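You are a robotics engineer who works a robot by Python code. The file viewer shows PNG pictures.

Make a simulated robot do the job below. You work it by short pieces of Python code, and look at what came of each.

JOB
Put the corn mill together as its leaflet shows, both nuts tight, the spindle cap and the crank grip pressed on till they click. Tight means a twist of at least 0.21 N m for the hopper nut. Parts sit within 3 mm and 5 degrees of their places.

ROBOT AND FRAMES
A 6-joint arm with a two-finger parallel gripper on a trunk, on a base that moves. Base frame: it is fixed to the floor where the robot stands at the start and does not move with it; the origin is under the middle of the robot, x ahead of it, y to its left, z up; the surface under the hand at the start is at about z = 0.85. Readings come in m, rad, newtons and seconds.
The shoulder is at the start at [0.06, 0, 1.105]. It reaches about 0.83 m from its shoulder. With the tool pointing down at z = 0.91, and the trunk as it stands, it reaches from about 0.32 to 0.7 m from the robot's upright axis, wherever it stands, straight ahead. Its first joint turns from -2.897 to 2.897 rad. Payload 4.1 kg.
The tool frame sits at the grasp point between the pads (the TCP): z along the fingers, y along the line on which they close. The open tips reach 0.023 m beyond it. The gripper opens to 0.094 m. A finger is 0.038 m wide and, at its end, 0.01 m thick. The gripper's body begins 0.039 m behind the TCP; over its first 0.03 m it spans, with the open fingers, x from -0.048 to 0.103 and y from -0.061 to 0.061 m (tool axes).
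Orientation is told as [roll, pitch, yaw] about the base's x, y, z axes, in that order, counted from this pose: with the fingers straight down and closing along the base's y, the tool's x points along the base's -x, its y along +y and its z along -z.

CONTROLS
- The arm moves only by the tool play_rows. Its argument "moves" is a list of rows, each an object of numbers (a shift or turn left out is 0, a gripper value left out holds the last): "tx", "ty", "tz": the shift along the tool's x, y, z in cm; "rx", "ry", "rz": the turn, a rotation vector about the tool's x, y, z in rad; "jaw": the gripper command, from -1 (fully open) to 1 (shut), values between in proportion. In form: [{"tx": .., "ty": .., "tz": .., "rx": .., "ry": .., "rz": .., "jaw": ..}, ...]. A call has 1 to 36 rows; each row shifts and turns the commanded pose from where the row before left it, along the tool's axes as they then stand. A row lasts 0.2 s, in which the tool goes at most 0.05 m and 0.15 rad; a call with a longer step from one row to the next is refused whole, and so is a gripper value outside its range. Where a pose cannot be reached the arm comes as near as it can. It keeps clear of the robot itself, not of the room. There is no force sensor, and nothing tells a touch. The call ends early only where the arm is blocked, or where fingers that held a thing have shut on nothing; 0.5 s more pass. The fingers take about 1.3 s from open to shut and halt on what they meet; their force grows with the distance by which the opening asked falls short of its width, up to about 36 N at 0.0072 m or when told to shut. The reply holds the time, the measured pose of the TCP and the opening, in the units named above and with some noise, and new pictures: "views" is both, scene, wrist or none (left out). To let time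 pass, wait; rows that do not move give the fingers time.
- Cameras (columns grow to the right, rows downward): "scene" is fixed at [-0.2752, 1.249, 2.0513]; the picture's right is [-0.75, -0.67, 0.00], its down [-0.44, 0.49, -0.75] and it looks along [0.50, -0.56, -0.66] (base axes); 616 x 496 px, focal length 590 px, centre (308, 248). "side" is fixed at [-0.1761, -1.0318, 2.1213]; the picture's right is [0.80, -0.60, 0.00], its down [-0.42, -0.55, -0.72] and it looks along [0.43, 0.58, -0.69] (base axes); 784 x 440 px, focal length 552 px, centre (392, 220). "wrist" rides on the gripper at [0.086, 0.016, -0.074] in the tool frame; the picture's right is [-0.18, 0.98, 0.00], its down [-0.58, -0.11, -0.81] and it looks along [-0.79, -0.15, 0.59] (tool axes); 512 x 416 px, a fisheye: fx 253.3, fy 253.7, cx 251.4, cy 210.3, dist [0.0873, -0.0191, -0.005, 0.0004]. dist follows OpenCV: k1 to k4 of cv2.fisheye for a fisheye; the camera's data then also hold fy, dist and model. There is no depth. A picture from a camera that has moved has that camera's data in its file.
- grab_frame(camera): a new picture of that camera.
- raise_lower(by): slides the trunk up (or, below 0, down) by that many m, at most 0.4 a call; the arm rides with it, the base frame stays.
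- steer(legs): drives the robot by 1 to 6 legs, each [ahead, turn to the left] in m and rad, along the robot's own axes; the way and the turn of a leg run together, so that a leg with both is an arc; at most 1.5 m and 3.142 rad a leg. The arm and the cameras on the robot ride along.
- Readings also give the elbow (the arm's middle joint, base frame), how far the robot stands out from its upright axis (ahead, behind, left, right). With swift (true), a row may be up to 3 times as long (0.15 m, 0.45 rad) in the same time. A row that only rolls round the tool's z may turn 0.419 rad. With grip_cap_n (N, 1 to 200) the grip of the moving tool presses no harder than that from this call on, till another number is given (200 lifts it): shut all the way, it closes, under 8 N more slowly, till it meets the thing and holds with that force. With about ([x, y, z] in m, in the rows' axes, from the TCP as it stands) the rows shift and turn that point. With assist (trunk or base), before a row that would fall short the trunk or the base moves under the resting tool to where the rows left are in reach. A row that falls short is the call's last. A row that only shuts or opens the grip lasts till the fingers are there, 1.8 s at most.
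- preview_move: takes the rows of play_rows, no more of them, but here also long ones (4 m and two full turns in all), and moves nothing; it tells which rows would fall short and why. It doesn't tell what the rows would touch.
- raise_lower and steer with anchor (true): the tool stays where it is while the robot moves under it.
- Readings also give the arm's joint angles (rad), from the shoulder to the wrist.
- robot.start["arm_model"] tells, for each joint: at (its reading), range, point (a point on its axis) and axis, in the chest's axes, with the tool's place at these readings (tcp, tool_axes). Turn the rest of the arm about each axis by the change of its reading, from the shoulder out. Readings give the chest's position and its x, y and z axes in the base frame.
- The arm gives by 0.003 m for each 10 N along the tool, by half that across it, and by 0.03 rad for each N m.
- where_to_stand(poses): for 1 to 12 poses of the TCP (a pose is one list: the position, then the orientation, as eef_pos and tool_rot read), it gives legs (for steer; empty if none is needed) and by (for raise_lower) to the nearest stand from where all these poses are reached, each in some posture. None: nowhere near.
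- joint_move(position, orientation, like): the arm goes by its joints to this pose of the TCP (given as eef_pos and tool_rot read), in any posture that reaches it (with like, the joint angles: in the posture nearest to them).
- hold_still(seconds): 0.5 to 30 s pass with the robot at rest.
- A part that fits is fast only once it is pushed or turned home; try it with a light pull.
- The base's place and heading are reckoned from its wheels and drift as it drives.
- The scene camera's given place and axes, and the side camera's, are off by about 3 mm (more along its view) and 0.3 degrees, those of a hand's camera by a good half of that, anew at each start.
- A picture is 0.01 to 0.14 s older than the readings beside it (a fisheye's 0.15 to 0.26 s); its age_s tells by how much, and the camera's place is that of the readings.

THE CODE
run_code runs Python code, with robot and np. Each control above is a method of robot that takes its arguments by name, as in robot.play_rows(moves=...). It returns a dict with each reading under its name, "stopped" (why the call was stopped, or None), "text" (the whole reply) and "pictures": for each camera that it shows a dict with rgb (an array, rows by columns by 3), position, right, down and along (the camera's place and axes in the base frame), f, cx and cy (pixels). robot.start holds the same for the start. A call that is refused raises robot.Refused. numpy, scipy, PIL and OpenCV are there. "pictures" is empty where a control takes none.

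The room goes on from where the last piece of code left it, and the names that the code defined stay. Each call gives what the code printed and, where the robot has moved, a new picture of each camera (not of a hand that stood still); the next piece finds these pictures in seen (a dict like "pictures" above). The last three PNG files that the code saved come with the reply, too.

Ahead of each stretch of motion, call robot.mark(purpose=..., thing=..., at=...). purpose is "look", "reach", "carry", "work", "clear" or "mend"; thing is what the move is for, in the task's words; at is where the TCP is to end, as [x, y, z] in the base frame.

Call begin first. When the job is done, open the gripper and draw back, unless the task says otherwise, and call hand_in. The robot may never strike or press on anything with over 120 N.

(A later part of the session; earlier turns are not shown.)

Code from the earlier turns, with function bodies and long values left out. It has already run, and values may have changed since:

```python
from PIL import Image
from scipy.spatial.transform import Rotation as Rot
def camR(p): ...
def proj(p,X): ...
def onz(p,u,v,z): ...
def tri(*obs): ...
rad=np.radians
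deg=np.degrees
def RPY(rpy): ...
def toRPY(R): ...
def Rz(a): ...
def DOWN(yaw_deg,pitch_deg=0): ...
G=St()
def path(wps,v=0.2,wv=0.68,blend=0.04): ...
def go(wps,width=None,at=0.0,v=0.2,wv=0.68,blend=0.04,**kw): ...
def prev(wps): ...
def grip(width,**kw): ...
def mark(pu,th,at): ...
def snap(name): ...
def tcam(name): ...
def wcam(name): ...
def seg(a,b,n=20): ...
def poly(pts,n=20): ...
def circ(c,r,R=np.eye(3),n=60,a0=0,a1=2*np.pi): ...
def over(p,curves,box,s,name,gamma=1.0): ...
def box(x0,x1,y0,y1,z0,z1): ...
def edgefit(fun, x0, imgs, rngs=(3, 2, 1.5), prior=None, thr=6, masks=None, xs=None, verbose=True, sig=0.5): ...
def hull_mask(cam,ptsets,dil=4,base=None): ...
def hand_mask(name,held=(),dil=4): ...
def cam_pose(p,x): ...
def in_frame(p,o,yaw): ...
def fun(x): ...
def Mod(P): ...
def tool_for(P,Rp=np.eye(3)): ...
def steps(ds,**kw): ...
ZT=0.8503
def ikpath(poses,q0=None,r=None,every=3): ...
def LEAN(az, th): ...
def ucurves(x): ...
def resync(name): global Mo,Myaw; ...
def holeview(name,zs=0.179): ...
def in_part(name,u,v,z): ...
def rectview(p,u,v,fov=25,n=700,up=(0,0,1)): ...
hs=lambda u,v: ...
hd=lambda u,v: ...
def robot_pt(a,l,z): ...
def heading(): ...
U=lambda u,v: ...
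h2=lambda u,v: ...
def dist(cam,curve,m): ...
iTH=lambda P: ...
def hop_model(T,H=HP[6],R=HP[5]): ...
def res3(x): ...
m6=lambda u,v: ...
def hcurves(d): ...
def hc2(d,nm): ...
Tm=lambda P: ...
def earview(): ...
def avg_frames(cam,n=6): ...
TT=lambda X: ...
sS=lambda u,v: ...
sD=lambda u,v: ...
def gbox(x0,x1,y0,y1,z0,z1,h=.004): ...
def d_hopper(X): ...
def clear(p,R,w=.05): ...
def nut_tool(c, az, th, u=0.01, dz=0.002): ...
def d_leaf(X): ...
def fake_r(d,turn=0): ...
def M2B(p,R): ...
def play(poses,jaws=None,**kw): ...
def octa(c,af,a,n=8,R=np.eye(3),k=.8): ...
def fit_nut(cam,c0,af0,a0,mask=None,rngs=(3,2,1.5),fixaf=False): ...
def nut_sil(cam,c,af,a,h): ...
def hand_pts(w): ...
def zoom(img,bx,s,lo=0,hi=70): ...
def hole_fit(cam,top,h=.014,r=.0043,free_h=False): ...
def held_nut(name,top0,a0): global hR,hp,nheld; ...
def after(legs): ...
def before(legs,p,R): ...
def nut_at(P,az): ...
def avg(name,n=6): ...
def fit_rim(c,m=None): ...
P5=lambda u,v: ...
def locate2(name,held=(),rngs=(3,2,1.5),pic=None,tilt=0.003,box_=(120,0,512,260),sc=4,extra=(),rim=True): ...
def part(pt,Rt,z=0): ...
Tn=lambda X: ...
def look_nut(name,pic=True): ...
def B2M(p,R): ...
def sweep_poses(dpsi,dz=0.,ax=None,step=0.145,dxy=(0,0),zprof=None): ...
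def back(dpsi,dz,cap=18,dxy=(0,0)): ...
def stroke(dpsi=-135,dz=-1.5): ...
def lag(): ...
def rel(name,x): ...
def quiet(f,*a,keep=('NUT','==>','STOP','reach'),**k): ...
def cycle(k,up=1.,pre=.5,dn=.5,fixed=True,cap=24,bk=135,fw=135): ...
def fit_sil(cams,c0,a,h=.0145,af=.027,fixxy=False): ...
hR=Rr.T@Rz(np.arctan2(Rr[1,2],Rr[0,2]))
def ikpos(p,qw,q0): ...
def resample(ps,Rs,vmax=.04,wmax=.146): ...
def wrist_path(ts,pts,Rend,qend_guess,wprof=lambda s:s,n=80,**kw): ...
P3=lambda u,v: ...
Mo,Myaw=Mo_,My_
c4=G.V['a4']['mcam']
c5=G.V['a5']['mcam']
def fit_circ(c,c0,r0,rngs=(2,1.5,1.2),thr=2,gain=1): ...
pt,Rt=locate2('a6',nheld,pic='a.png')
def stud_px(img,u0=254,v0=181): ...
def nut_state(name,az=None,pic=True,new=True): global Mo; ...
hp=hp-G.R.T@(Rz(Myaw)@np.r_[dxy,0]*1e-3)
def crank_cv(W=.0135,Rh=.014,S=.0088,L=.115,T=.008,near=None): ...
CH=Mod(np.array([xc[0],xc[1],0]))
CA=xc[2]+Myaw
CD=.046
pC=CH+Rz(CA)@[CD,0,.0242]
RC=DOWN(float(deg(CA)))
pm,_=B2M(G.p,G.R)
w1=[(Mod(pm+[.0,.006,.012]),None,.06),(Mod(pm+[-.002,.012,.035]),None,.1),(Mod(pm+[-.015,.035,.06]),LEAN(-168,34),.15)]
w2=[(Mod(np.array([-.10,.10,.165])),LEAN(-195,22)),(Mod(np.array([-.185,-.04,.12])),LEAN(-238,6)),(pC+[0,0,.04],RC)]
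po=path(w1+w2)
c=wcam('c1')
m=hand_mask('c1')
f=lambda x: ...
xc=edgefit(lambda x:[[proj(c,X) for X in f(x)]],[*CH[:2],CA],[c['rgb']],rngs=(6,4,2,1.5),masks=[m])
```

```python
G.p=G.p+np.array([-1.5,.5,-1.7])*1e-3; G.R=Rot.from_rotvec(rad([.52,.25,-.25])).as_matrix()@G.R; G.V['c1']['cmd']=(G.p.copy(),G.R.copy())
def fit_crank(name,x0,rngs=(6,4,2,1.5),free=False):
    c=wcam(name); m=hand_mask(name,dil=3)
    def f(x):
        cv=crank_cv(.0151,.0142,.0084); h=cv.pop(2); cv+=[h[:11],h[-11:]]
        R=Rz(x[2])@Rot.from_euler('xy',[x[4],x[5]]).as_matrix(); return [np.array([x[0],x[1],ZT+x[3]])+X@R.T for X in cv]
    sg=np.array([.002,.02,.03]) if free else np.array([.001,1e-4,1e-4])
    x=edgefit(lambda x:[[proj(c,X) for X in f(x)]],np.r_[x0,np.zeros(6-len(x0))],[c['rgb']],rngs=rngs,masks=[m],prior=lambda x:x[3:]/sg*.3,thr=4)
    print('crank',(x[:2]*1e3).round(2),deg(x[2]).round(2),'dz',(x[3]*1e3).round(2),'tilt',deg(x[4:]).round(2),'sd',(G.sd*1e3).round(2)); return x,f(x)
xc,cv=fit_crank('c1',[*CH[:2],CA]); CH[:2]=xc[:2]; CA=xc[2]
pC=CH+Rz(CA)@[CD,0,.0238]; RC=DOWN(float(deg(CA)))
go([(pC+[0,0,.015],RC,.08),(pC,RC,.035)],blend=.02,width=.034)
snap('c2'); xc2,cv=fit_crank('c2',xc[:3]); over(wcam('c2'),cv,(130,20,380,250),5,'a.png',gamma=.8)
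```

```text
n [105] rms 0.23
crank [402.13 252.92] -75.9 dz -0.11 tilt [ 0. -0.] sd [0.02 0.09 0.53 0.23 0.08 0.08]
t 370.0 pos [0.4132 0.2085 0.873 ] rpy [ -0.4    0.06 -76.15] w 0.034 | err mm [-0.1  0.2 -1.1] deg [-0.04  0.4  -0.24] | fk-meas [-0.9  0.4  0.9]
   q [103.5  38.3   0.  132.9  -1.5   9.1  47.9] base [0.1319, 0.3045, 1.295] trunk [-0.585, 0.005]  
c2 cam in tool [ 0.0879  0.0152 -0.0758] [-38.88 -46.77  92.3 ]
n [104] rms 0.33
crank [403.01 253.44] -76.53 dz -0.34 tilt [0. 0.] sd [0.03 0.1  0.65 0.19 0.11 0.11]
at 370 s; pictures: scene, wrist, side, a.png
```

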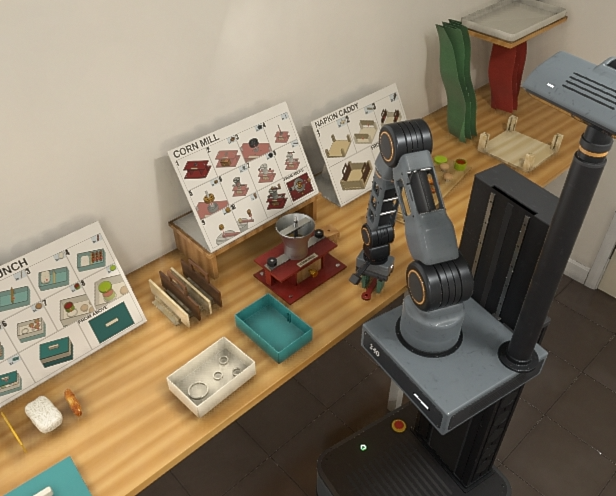

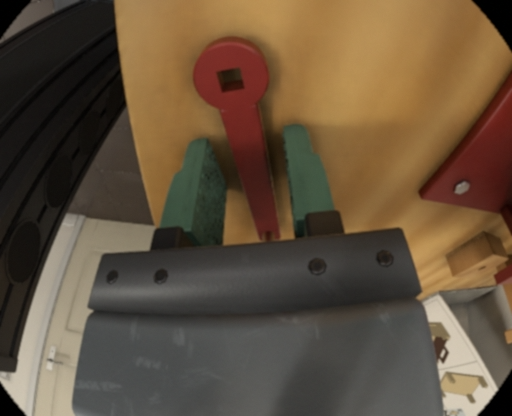

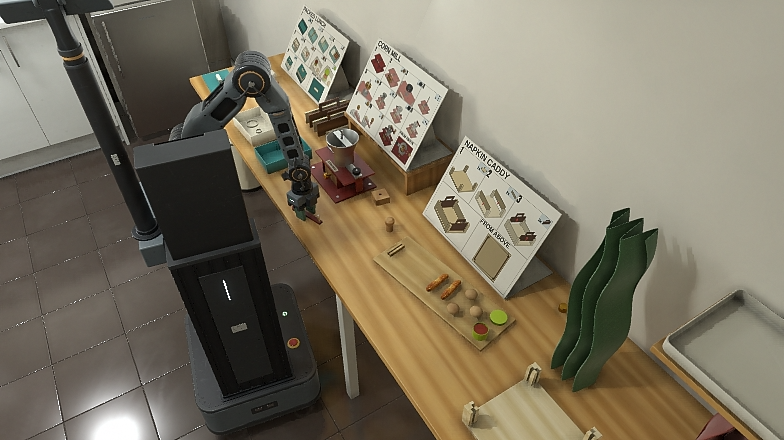

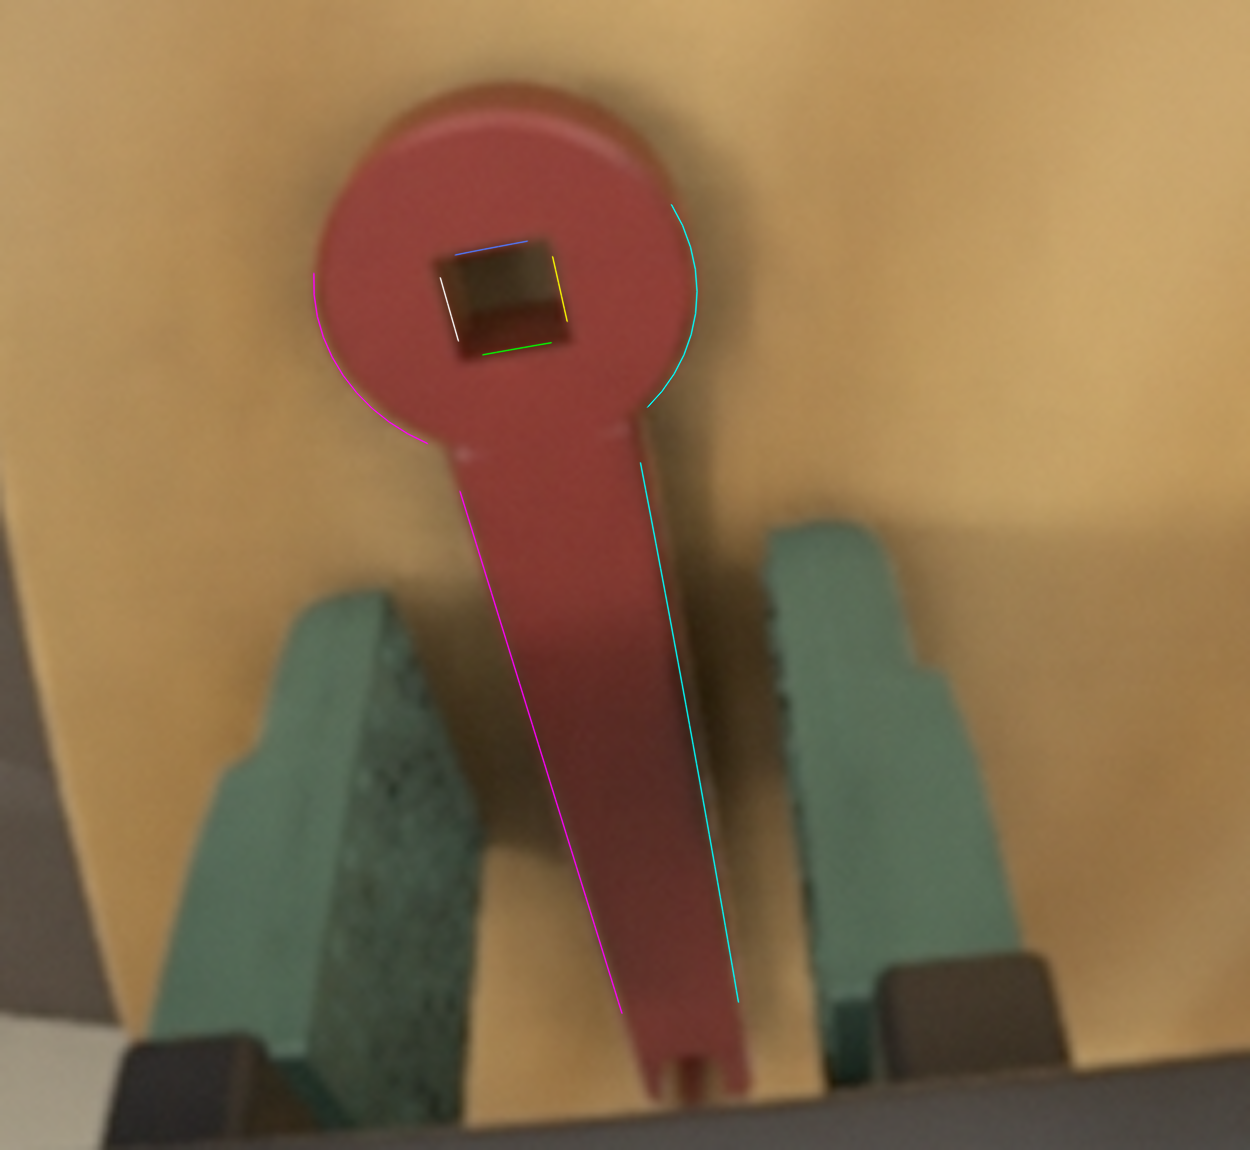

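```python
grip(0.0); snap('c3'); avg('c3',4); xc3,cv=fit_crank('c3',xc2[:3],free=True)
def held_crank(name,x):
    global hp,hR,cheld
    V=G.V[name]; Rr=RPY(V['r']['tool_rot']); hp=Rr.T@(np.array([x[0],x[1],ZT+x[3]])-V['cmd'][0]); hR=Rr.T@Rz(x[2])@Rot.from_euler('xy',x[4:]).as_matrix(); print('hp',(hp*1e3).round(2))
    cheld=[hp+X@hR.T for X in (np.vstack([circ([0,0,0],.0145),circ([0,0,.008],.0145)]),box(0,.117,-.008,.008,0,.008))]
held_crank('c3',xc3)
assert .012<G.r['grip_width']<.018
def crank_at(P,a=-90): return M2B(*tool_for(P,Rz(rad(a))))
h=crank_at([-.022,0,.208])
mark('carry','crank',crank_at([0,0,.179])[0])
wps=[(G.p+[0.005,0,.07],None,.15),crank_at([-.14,-.03,.195],-82),(*h,.15)]
prev(wps); go(wps)
snap('c4'); avg('c4',6); pt,Rt=locate2('c4',cheld,rngs=(7,5,3,2,1.5),tilt=.002,pic='a.png',box_=(80,0,440,260),sc=4,extra=[np.vstack([circ([0,s*.092,z],.016) for z in (.073,.095)]) for s in (1,-1)]); part(pt,Rt)
Image.fromarray(np.hstack([zoom(G.V[k]['rgb'],(170,20,310,250),5,0,200) for k in ('c3','c4')])).save('b.png')
```

```text
t 370.7 pos [0.4133 0.2084 0.873 ] rpy [ -0.4    0.06 -76.15] w 0.0151 | err mm [-0.   0.1 -1.1] deg [-0.04  0.4  -0.24] | fk-meas [-1.   0.5  0.9]
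   q [103.5  38.3   0.  132.9  -1.4   9.1  47.9] base [0.1319, 0.3045, 1.295] trunk [-0.585, 0.005]  
c3 cam in tool [ 0.0879  0.0151 -0.0758] [-38.88 -46.78  92.32]
n [54] rms 0.31
crank [401.97 253.67] -76.91 dz -0.55 tilt [0.54 2.18] sd [ 0.09  0.19  3.51  0.26 10.87 12.84]
hp [46.73 -0.   24.4 ]
every row is in reach
t 373.6 pos [0.6045 0.2566 1.0822] rpy [ -1.38  -2.12 -94.37] w 0.0151 | err mm [-1.5  1.1 -1.8] deg [0.02 0.4  0.17] | fk-meas [ 1.4 -0.8  1. ]
   q [85.9 27.3  0.  96.5 -2.7 57.3 84. ] base [0.1319, 0.3045, 1.295] trunk [-0.585, 0.005]  
c4 cam in tool [ 0.0879  0.0182 -0.0757] [-38.79 -46.91  92.39]
Traceback (most recent call last):
  File "code137", line 13, in <module>
    snap('c4'); avg('c4',6); pt,Rt=locate2('c4',cheld,rngs=(7,5,3,2,1.5),tilt=.002,pic='a.png',box_=(80,0,440,260),sc=4,extra=[np.vstack([circ([0,s*.092,z],.016) for z in (.073,.095)]) for s in (1,-1)]); part(pt,Rt)
                                   ~~~~~~~^^^^^^^^^^^^^^^^^^^^^^^^^^^^^^^^^^^^^^^^^^^^^^^^^^^^^^^^^^^^^^^^^^^^^^^^^^^^^^^^^^^^^^^^^^^^^^^^^^^^^^^^^^^^^^^^^^^^^^^^^^^^^^^^^^^^^^^^^^^^^^^^^^^^^^^^^^^^^^^^
  File "code102", line 17, in locate2
    x=edgefit(lambda x:[[proj(cam_pose(c0,x),X) for X in cv]],np.zeros(6),[c0['rgb']],rngs=rngs,prior=lambda x:x/sg*0.3,thr=3)
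  File "code22", line 21, in edgefit
    uv=np.vstack(cv); tg=np.vstack([np.gradient(c_,axis=0) for c_ in cv]); tg/=np.maximum(np.linalg.norm(tg,axis=1,keepdims=True),1e-9); nr=np.stack([tg[:,1],-tg[:,0]],1)
ValueError: need at least one array to concatenate
at 374 s; pictures: scene, wrist, side
```

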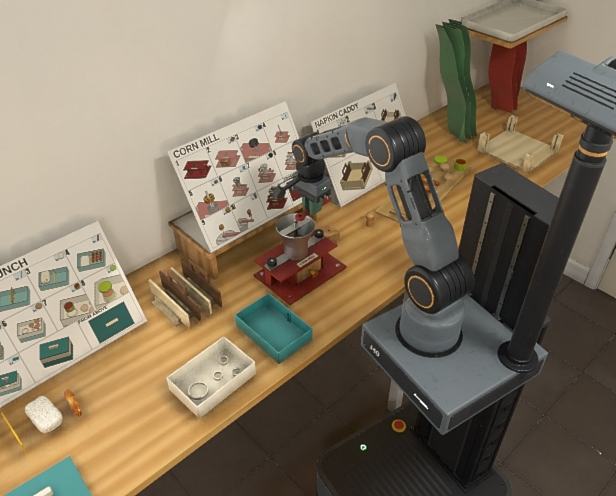

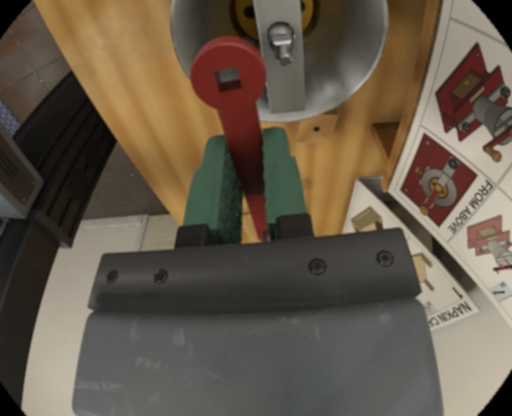

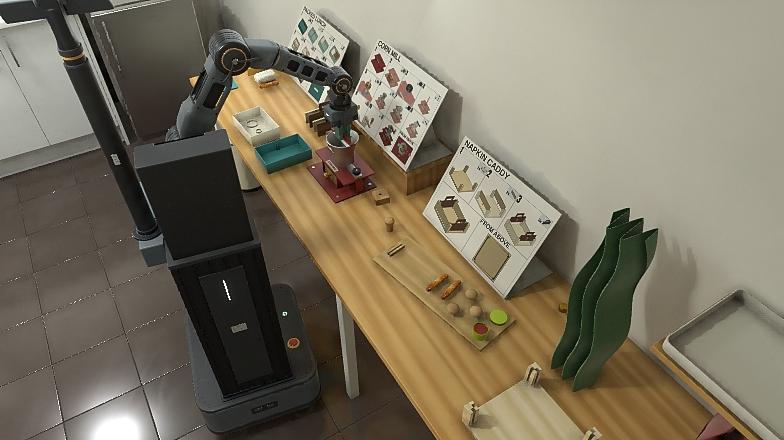

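```python
Image.fromarray(np.hstack([zoom(G.V[k]['rgb'],(185,25,295,250),5,0,170) for k in ('c2','c3','c4')])).save('b.png')
c=in_frame(wcam('c4'),Mo,Myaw)
bar=poly([[-.011,-.051,.1655],[.0118,-.051,.1655],[.0118,.051,.1655],[-.011,.051,.1655]])
def spin_cv(o=(.0004,0),a=0): return [np.array([*o,0])+X@Rz(a).T for X in (circ([0,0,.1995],.0028),circ([0,0,.187],.0028),poly([[-.004,-.004,.187],[.004,-.004,.187],[.004,.004,.187],[-.004,.004,.187]]),poly([[-.004,-.004,.179],[.004,-.004,.179],[.004,.004,.179],[-.004,.004,.179]]),circ([0,0,.1655],.007))]
over(c,[bar,circ([0,0,.168],.056)]+spin_cv(),(160,0,400,130),6.5,'a.png')
over(c,[],(255,12,310,74),18,'c.png')
```

```text
at 374 s; pictures: b.png, a.png, c.png
```

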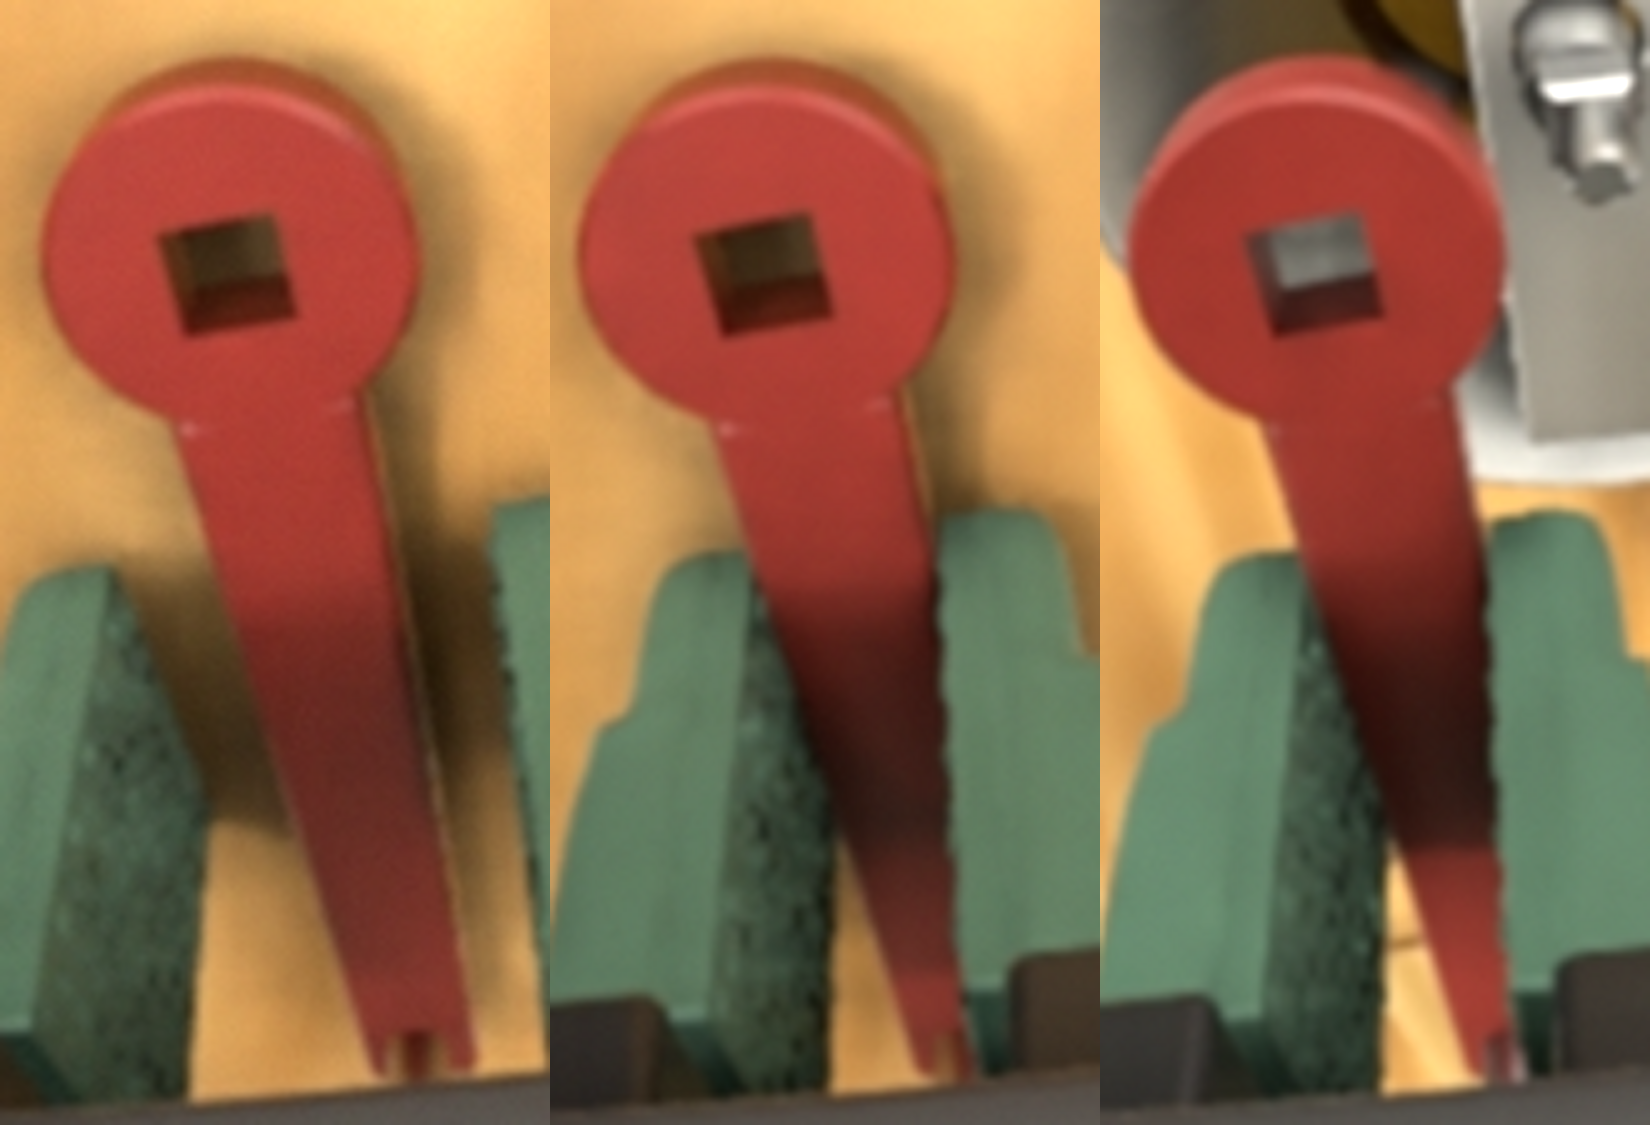

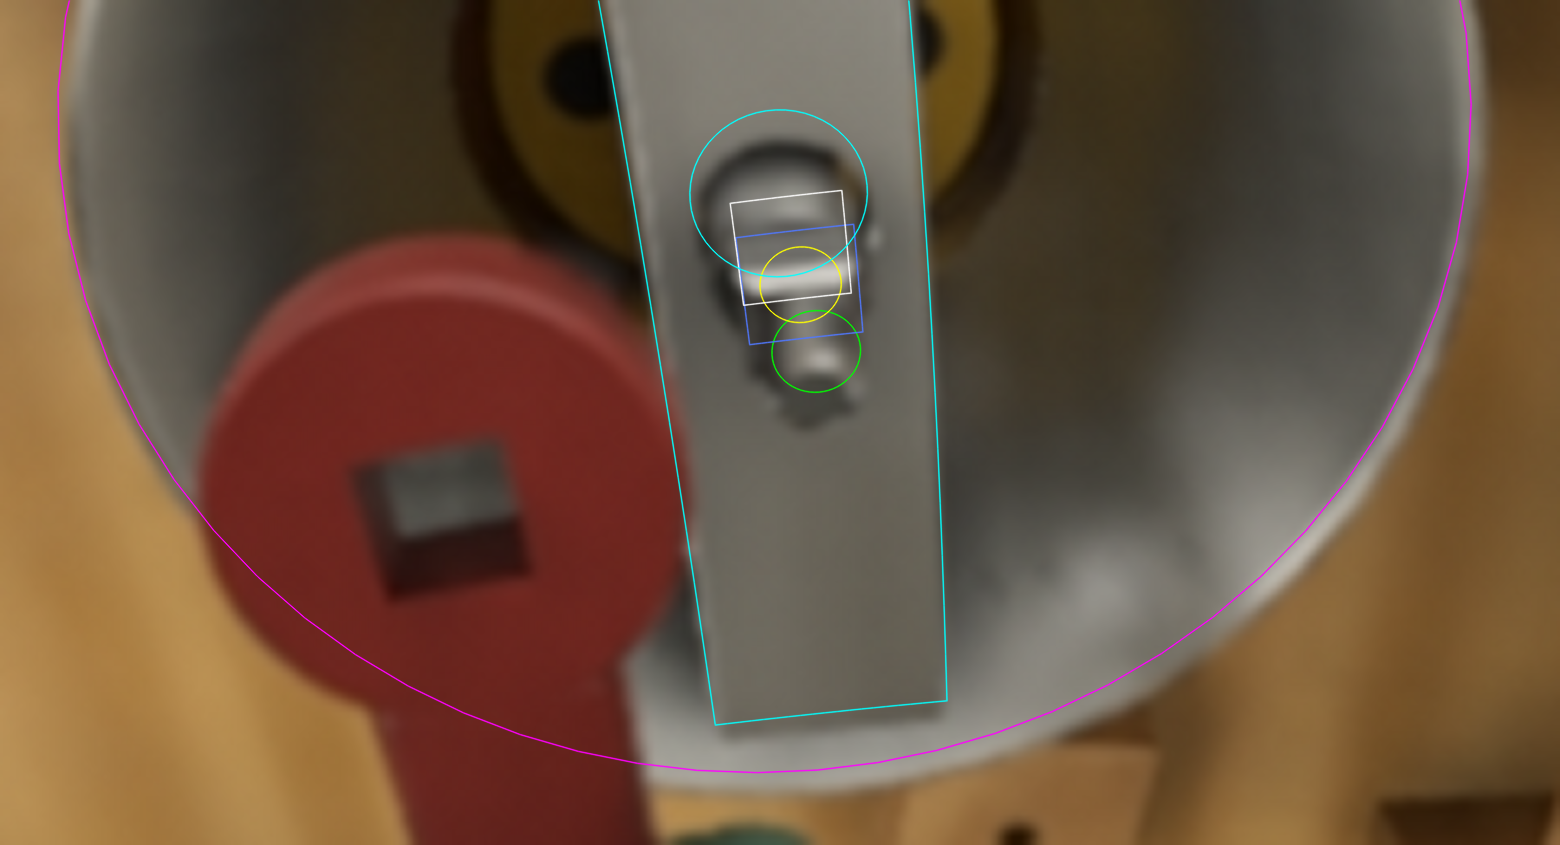

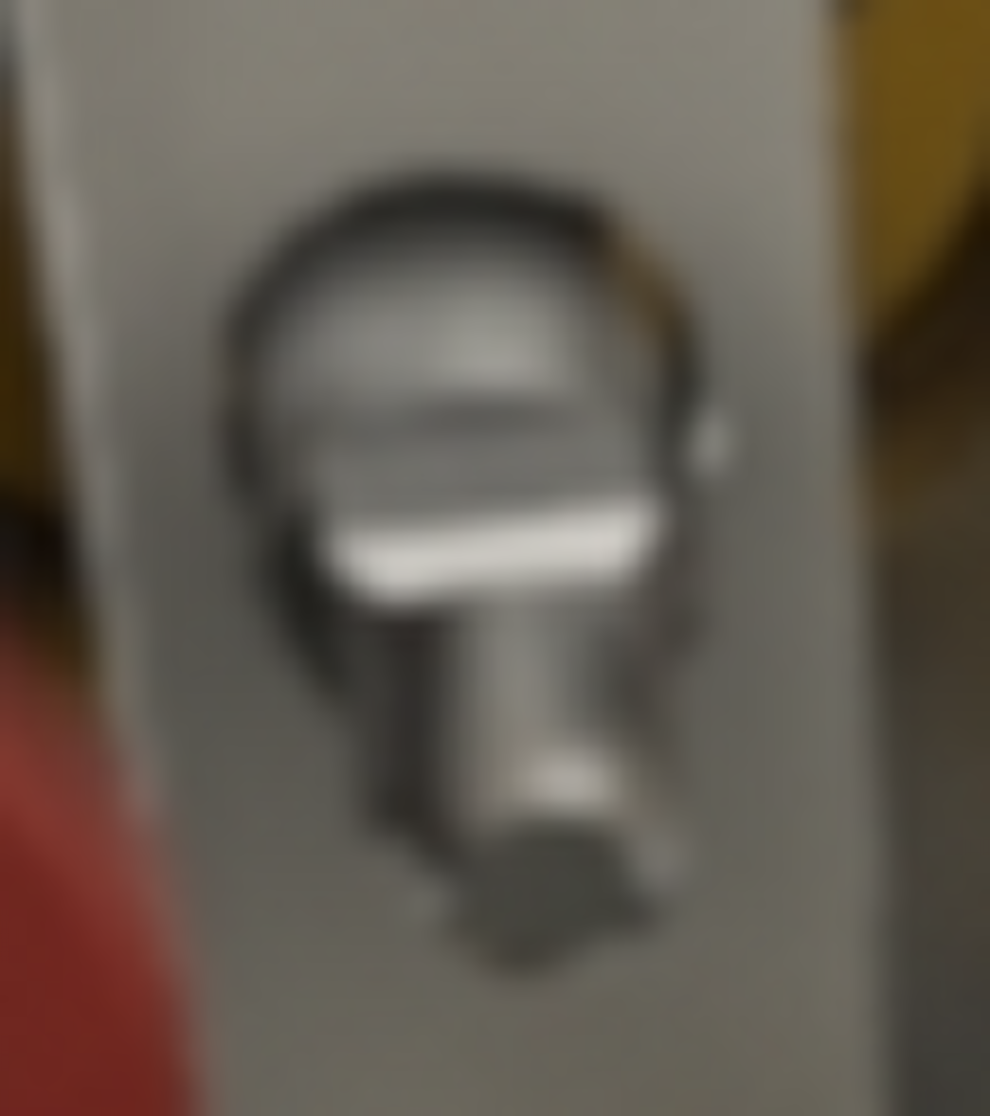

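```python
xc3,cv=fit_crank('c3',xc2[:3]); held_crank('c3',xc3)
Mo_,My_=Mo.copy(),Myaw; Mo=np.array([0.6319,0.2992,0.849]); Myaw=rad(-5.5); hw=G.V['h12']; locate2('h12',rngs=(5,3,2,1.5),tilt=.002); Mo,Myaw=Mo_,My_
def hop_cv(b):
    cx,cy,a,w,l,zb,rx,ry,zr,R=b
    cv=[seg([s*w,y0,zb],[s*w,y1,zb],16) for s in (1,-1) for y0,y1 in ((-l+.003,-.012),(.012,l-.003))]+[seg([-w*.8,s*l,zb],[w*.8,s*l,zb],10) for s in (1,-1)]
    return [np.array([cx,cy,0])+X@Rz(a).T for X in cv]+[circ([rx,ry,zr],R,a0=k*np.pi/6,a1=(k+.92)*np.pi/6,n=9) for k in range(12)]
ks=['h12','n5','n6','n8','a5','a6','a7','n12','a9b']; cams=[G.V[k]['mcam'] for k in ks]; ms=[hand_mask(k,dil=5) for k in ks]
HB=edgefit(lambda b:[[proj(c,X) for X in hop_cv(b)] for c in cams],[.0004,0,0,.0112,.050,.1655,.0004,0,.168,.0565],[c['rgb'] for c in cams],rngs=(4,2.5,1.5),masks=ms,thr=4); print((HB*1e3).round(2),(G.sd*1e3).round(2))
def locate3(name,held=(),rngs=(6,4,2,1.5),tilt=.001,pic=None,box_=(140,0,400,170),sc=6,extra=(),d0=(0,0,0)):
    c0=in_frame(wcam(name),Mo-Rz(Myaw)@np.array(d0)*1e-3,Myaw); m=hand_mask(name,held)
    if len(extra): m&=hull_mask(c0,list(extra),5)
    cv=hop_cv(HB); sg=np.array([.01,.01,.005,tilt,tilt,.02])
    x=edgefit(lambda x:[[proj(cam_pose(c0,x),X) for X in cv]],np.zeros(6),[c0['rgb']],rngs=rngs,prior=lambda x:x/sg*0.3,thr=3,masks=[m])
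    c_=cam_pose(c0,x); Rt=camR(c_)@G.HER.T; pt=c_['position']-Rt@G.HEp; V=G.V[name]; V['mill']=(pt,Rt); V['mcam']=c_; pc,Rc=B2M(*V['cmd']); G.d=(pt-pc)*1e3
    print(name,'tool in mill',(pt*1e3).round(2),deg(toRPY(Rt)).round(2),'| seen-cmd',((pt-pc)*1e3).round(2),deg(Rot.from_matrix(Rt@Rc.T).as_rotvec()).round(2))
    if pic: over(c_,cv,box_,sc,pic,gamma=.8)
    return pt,Rt
pt,Rt=locate3('c4',cheld,pic='a.png',d0=(0,1.5,-1.5)); part(pt,Rt); c=G.V['c4']['mcam']; ch=G.V['h12']['mcam']
over(c,spin_cv(),(255,12,310,74),16,'b.png'); over(ch,spin_cv(),(227,82,277,138),17,'c.png')
Q=lambda u,v:(255+u/18,12+v/18)
print('pin top',onz(c,*Q(545,895),.1995)); a_,b_=onz(c,*Q(365,572),.1866),onz(c,*Q(630,540),.1866); print('chamfer',a_,b_,deg(np.arctan2(*(b_-a_)[1::-1])))
```

```text
n [54] rms 0.32
crank [401.99 253.23] -76.33 dz -0.75 tilt [0. 0.] sd [0.03 0.11 1.06 0.21 0.11 0.11]
hp [46.31 -0.09 24.6 ]
n [32] rms 0.13
h12 tool in mill [ -0.83  -3.13 241.72] [ -0.03   0.23 -90.05] | seen-cmd [-0.74 -0.97 -1.27] [ 0.01 -0.14 -0.34]
n [157, 77, 81, 65, 69, 77, 61, 77, 77] rms 0.39
[  0.58   0.15  -4.63  11.21  50.65 165.25   0.59   0.02 167.12  56.59] [0.01 0.02 0.34 0.01 0.03 0.05 0.02 0.01 0.03 0.01]
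n [77] rms 0.23
c4 tool in mill [-20.81 -43.81 232.88] [ -1.37  -2.12 -88.9 ] | seen-cmd [ 0.15  1.99 -1.22] [-0.02  0.4   0.29]
part [-22.35   1.54 206.59] axis tilt deg [0.92 2.2 ] yaw -89.08
pin top [-0.     -0.0008  0.1995]
chamfer [-0.0031  0.0028  0.1866] [0.0035 0.0029 0.1866] 0.5397800388301222
at 374 s; pictures: a.png, b.png, c.png
```

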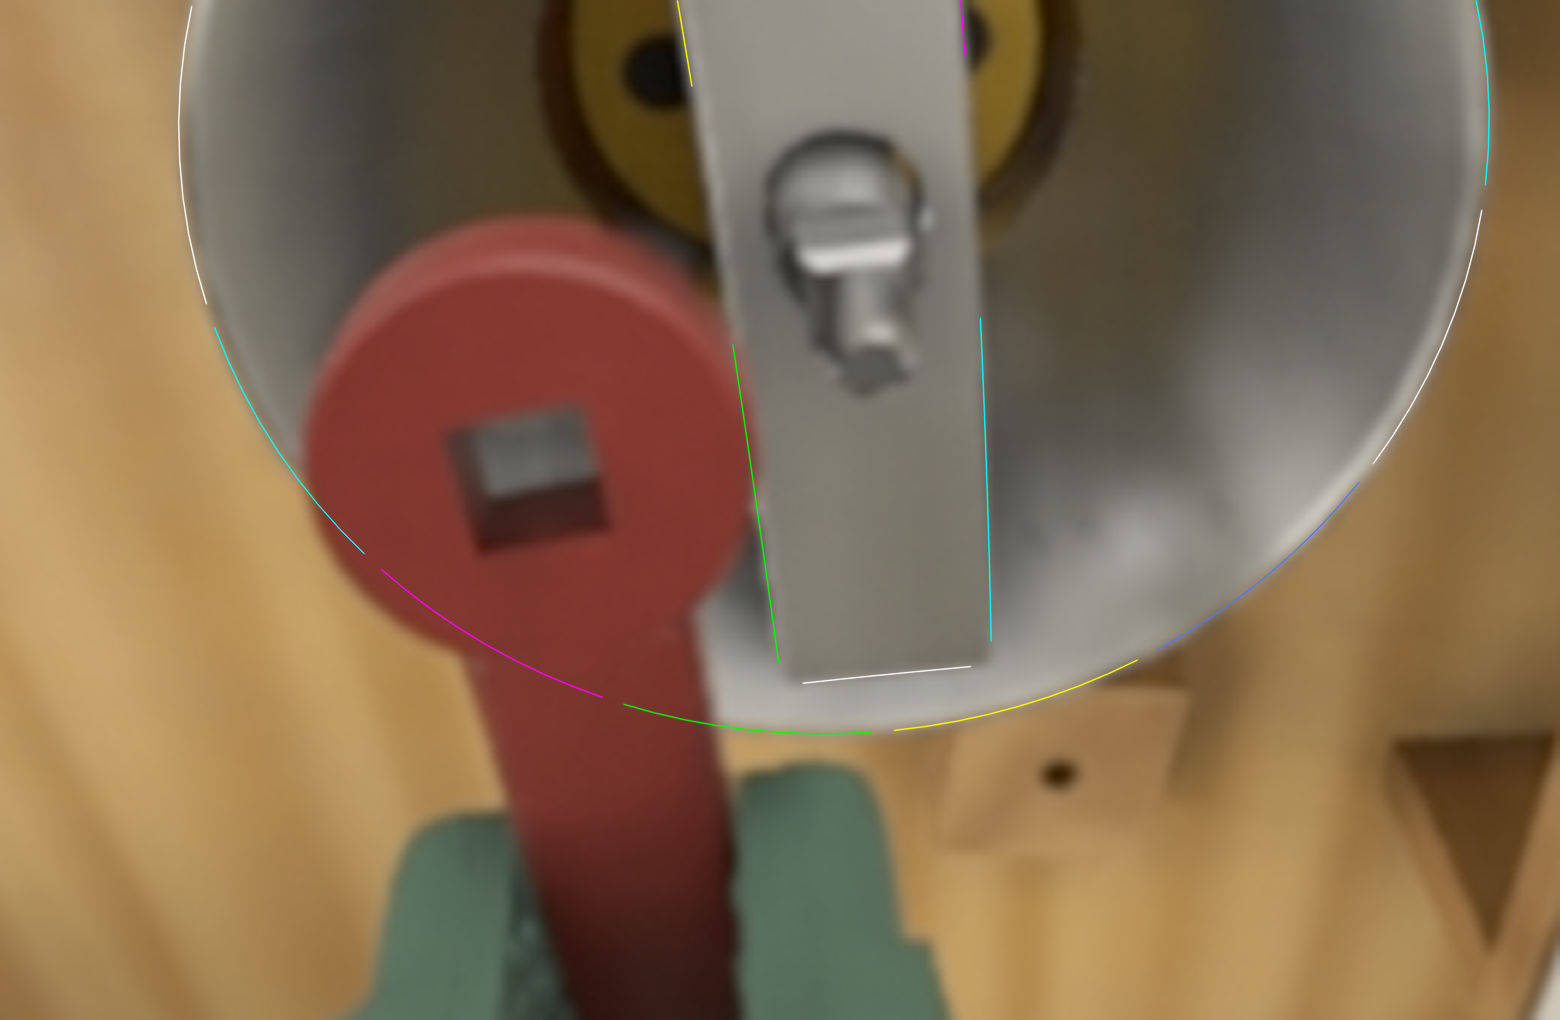

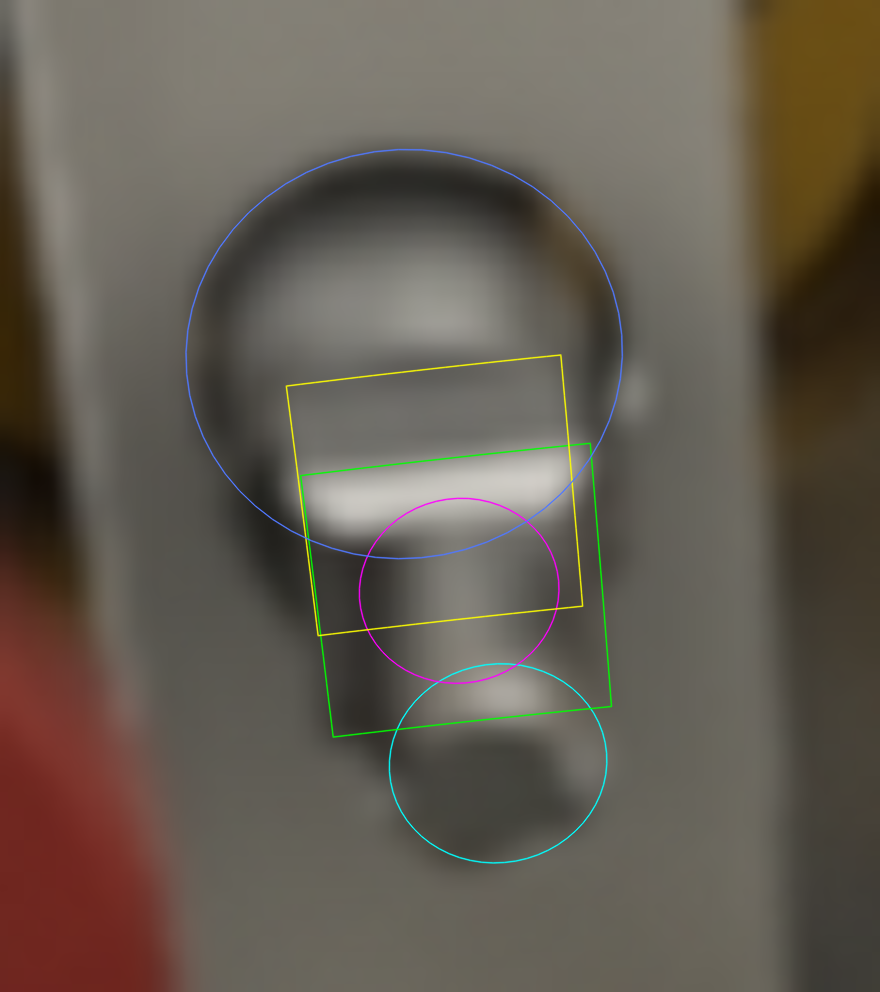

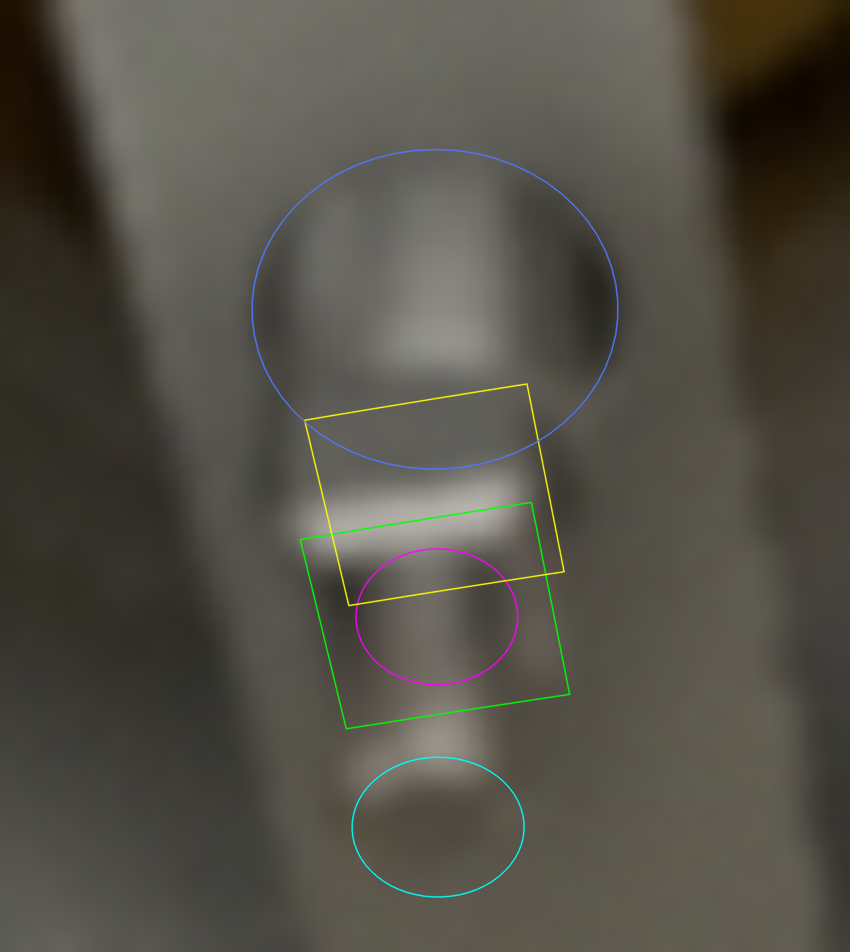

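```python
t=tcam('c4'); Tt=lambda X: hp+X@hR.T
f=lambda x:[Tt(X+[x[0],x[1],0]) for X in crank_cv(S=x[2])[3:]]
y=edgefit(lambda x:[[proj(t,X) for X in f(x)]],[0,0,.0085],[t['rgb']],rngs=(2,1.5),thr=3); print(y*1e3); hp=hp+hR@[y[0],y[1],0]
def goto_part(name,wps,a,**kw):
    # move so that the held part comes to mill points, using the offset seen in that picture
    pt,Rt=G.V[name]['mill']; pc,Rc=B2M(*G.V[name]['cmd']); out=[]
    for w in wps:
        p_,R_=tool_for(np.array(w[:3])*1e-3,Rz(rad(a))); out.append((*M2B(p_-(pt-pc),(Rt@Rc.T).T@R_),w[3]))
    return go(out,**kw)
SP=np.array([.1,-.4])
goto_part('c4',[(*SP,205,.05),(*SP,191.5,.025)],-89.8,blend=.015)
snap('c5'); avg('c5',6); pt,Rt=locate3('c5',cheld,d0=G.d,rngs=(4,2,1.5)); part(pt,Rt); c=G.V['c5']['mcam']
over(c,[circ([*SP*1e-3,.1995],.0028)]+[Tn(X) for X in crank_cv(S=y[2])[3:]],(205,55,253,103),20,'b.png',gamma=.7)
```

```text
n [24] rms 0.07
[ 0.1255 -0.0959  8.792 ]
t 375.0 pos [0.6278 0.251  1.0643] rpy [ -0.34   0.06 -95.34] w 0.0151 | err mm [ 0.6  0.3 -2.8] deg [ 0.01  0.34 -0.09] | fk-meas [-0.6 -0.7  2.9]
   q [86.8 31.8  0.  92.2  0.  56.2 82.4] base [0.1319, 0.3045, 1.295] trunk [-0.585, 0.005]  
c5 cam in tool [ 0.0872  0.0148 -0.0755] [-38.84 -46.79  92.23]
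n [64] rms 0.3
c5 tool in mill [  2.18 -47.7  217.82] [ -0.39   0.05 -89.53] | seen-cmd [1.56 0.89 0.56] [-0.03  0.38  0.38]
part [  1.45  -1.5  193.27] axis tilt deg [-0.01  0.01] yaw -89.71
at 375 s; pictures: scene, wrist, side, b.png
```

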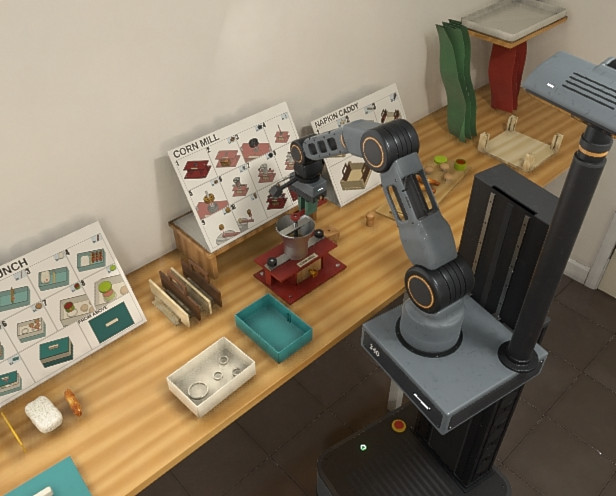

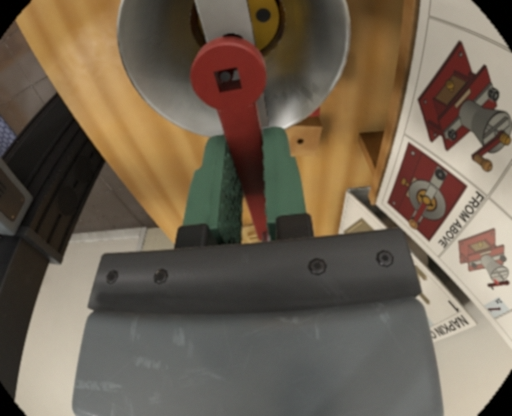

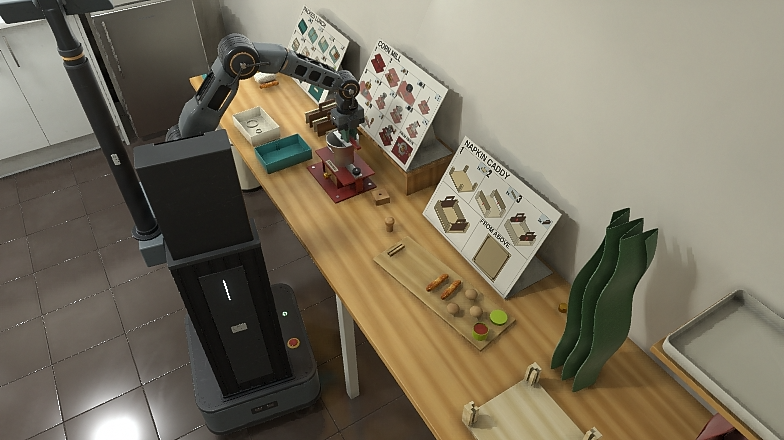

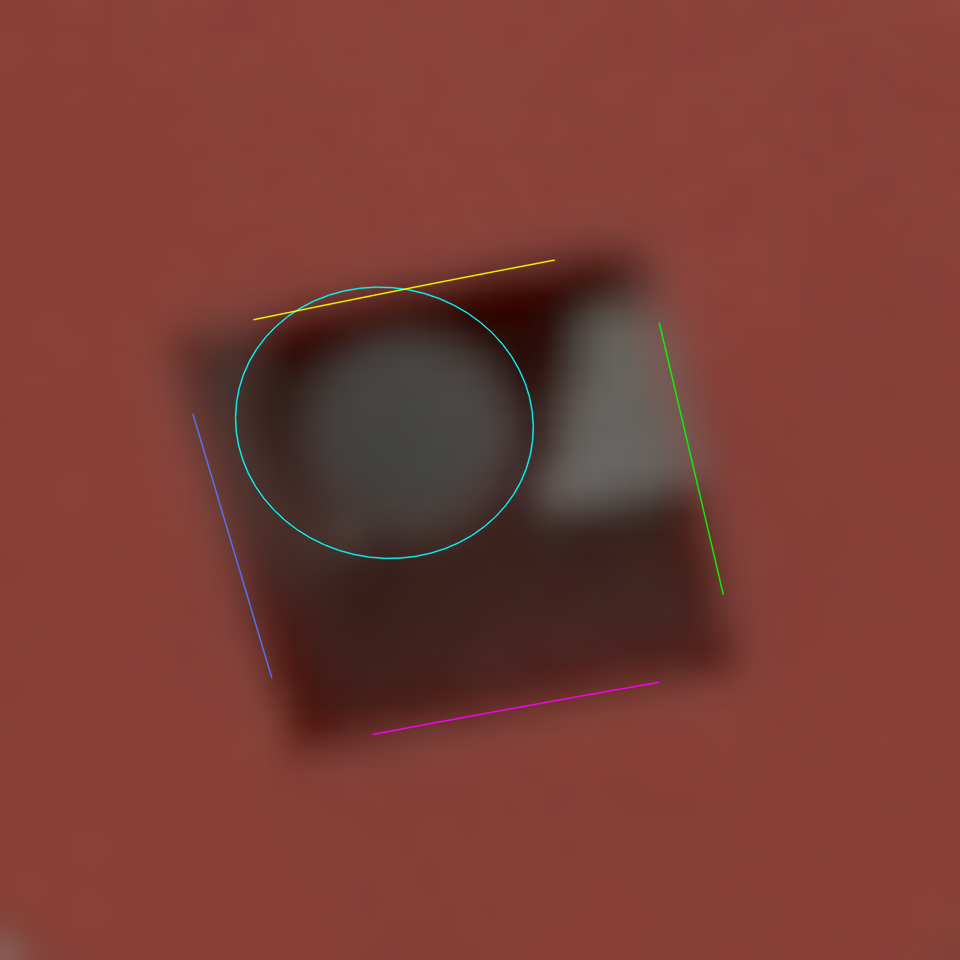

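```python
steps([[-.6,.55,-.5],[-.95,.85,-2],[-.95,.85,-4],[-.95,.85,-6],[-.95,.85,-7.3],[-.95,.85,-7.7]])
SP=np.array([.4,-.5])
def look_crank(name):
    global pt,Rt
    snap(name); avg(name,6); pt,Rt=locate3(name,cheld,d0=G.d,rngs=(5,3,2,1.5)); part(pt,Rt); c=G.V[name]['mcam']
    over(c,[circ([*SP*1e-3,.1995],.0021),spin_cv(SP*1e-3)[2]]+[Tn(X) for X in crank_cv(S=y[2])[3:]],(205,55,257,115),17,'b.png',gamma=.7)
look_crank('c6')
```

```text
t 376.5 pos [0.6259 0.2522 1.058 ] rpy [ -0.34   0.06 -95.34] w 0.0151 | err mm [-0.5  0.6 -1.4] deg [ 0.01  0.34 -0.09] | fk-meas [-0.3 -0.4  0.5]
   q [86.7 32.3  0.  93.   0.  55.  82.6] base [0.1319, 0.3045, 1.295] trunk [-0.585, 0.005]  
c6 cam in tool [ 0.0879  0.0143 -0.0736] [-38.96 -46.73  92.25]
n [67] rms 0.31
c6 tool in mill [  0.22 -47.43 209.43] [ -0.32   0.06 -90.36] | seen-cmd [ 0.55  0.31 -0.13] [-0.01  0.31 -0.44]
part [  0.18  -1.22 184.89] axis tilt deg [-0.08 -0.01] yaw -90.54
at 377 s; pictures: scene, wrist, side, b.png
```

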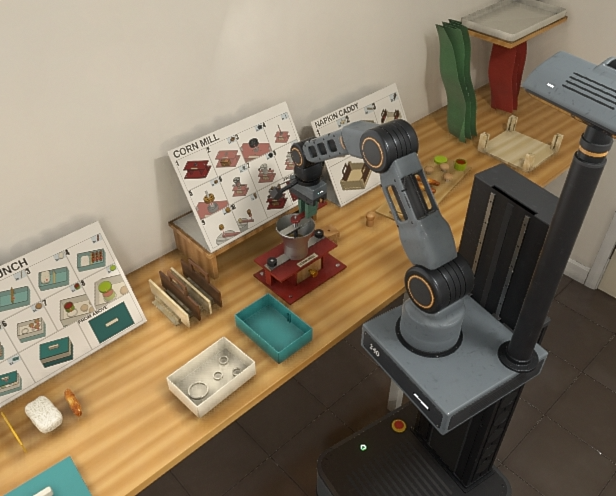

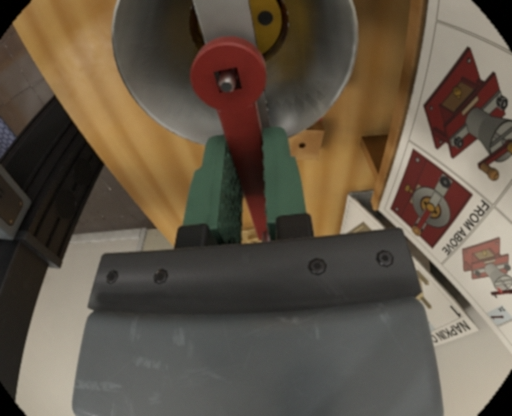

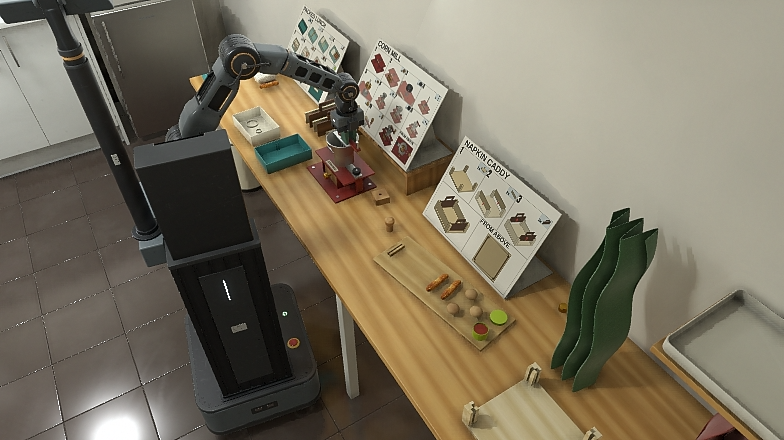

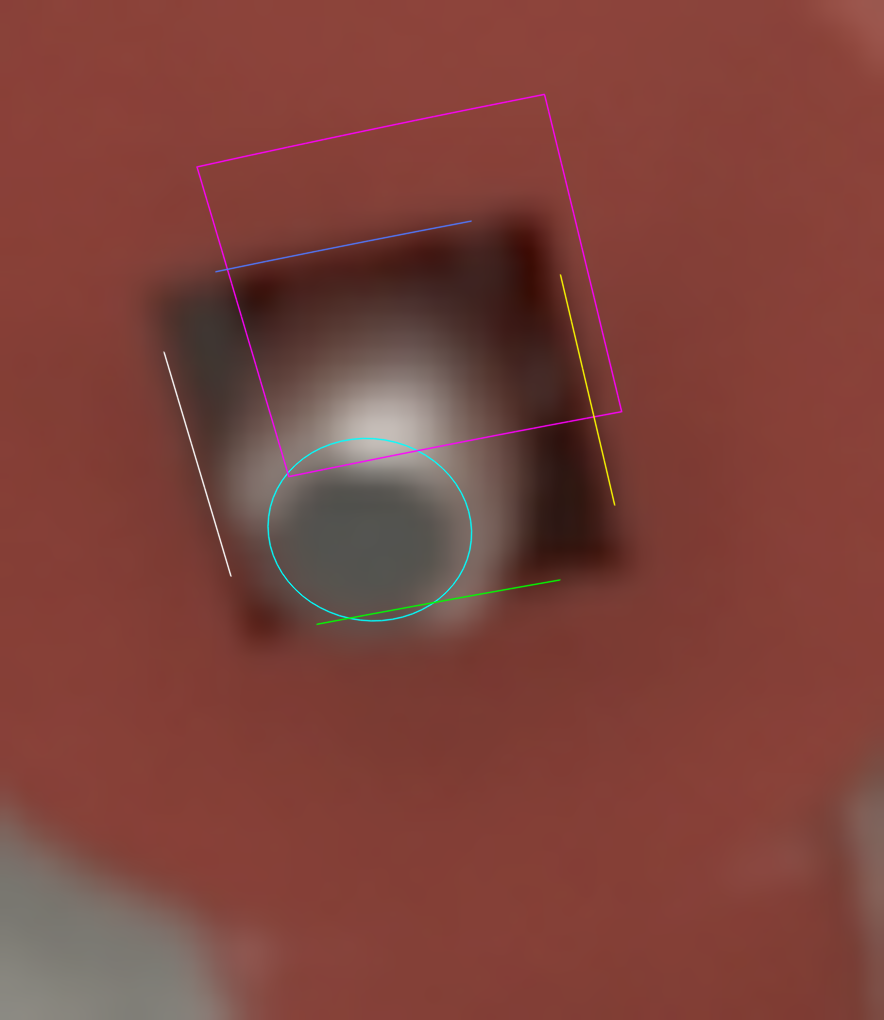

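```python
steps([[0,.3,-1.5],[.1,.4,-3.5],[.1,.4,-5.3],[.1,.4,-6.6],[.1,.4,-7]])
look_crank('c7')
Image.fromarray(np.hstack([zoom(G.V[k]['rgb'],(185,25,295,250),5,0,170) for k in ('c6','c7')])).save('a.png')
```

```text
t 377.6 pos [0.6269 0.253  1.053 ] rpy [ -0.23   0.17 -95.23] w 0.0151 | err mm [0.4 1.  0.6] deg [0.12 0.21 0.03] | fk-meas [-0.  -0.2  0.7]
   q [86.6 32.9  0.  93.   0.1 54.3 82.4] base [0.1319, 0.3045, 1.295] trunk [-0.585, 0.005]  
c7 cam in tool [ 0.0883  0.0149 -0.0738] [-38.91 -46.78  92.35]
n [70] rms 0.33
c7 tool in mill [  0.72 -46.44 203.15] [ -0.21   0.17 -89.98] | seen-cmd [0.95 0.9  0.58] [ 0.1   0.2  -0.07]
part [  0.43  -0.18 178.69] axis tilt deg [-0.19 -0.12] yaw -90.17
at 378 s; pictures: scene, wrist, side, b.png, a.png
```

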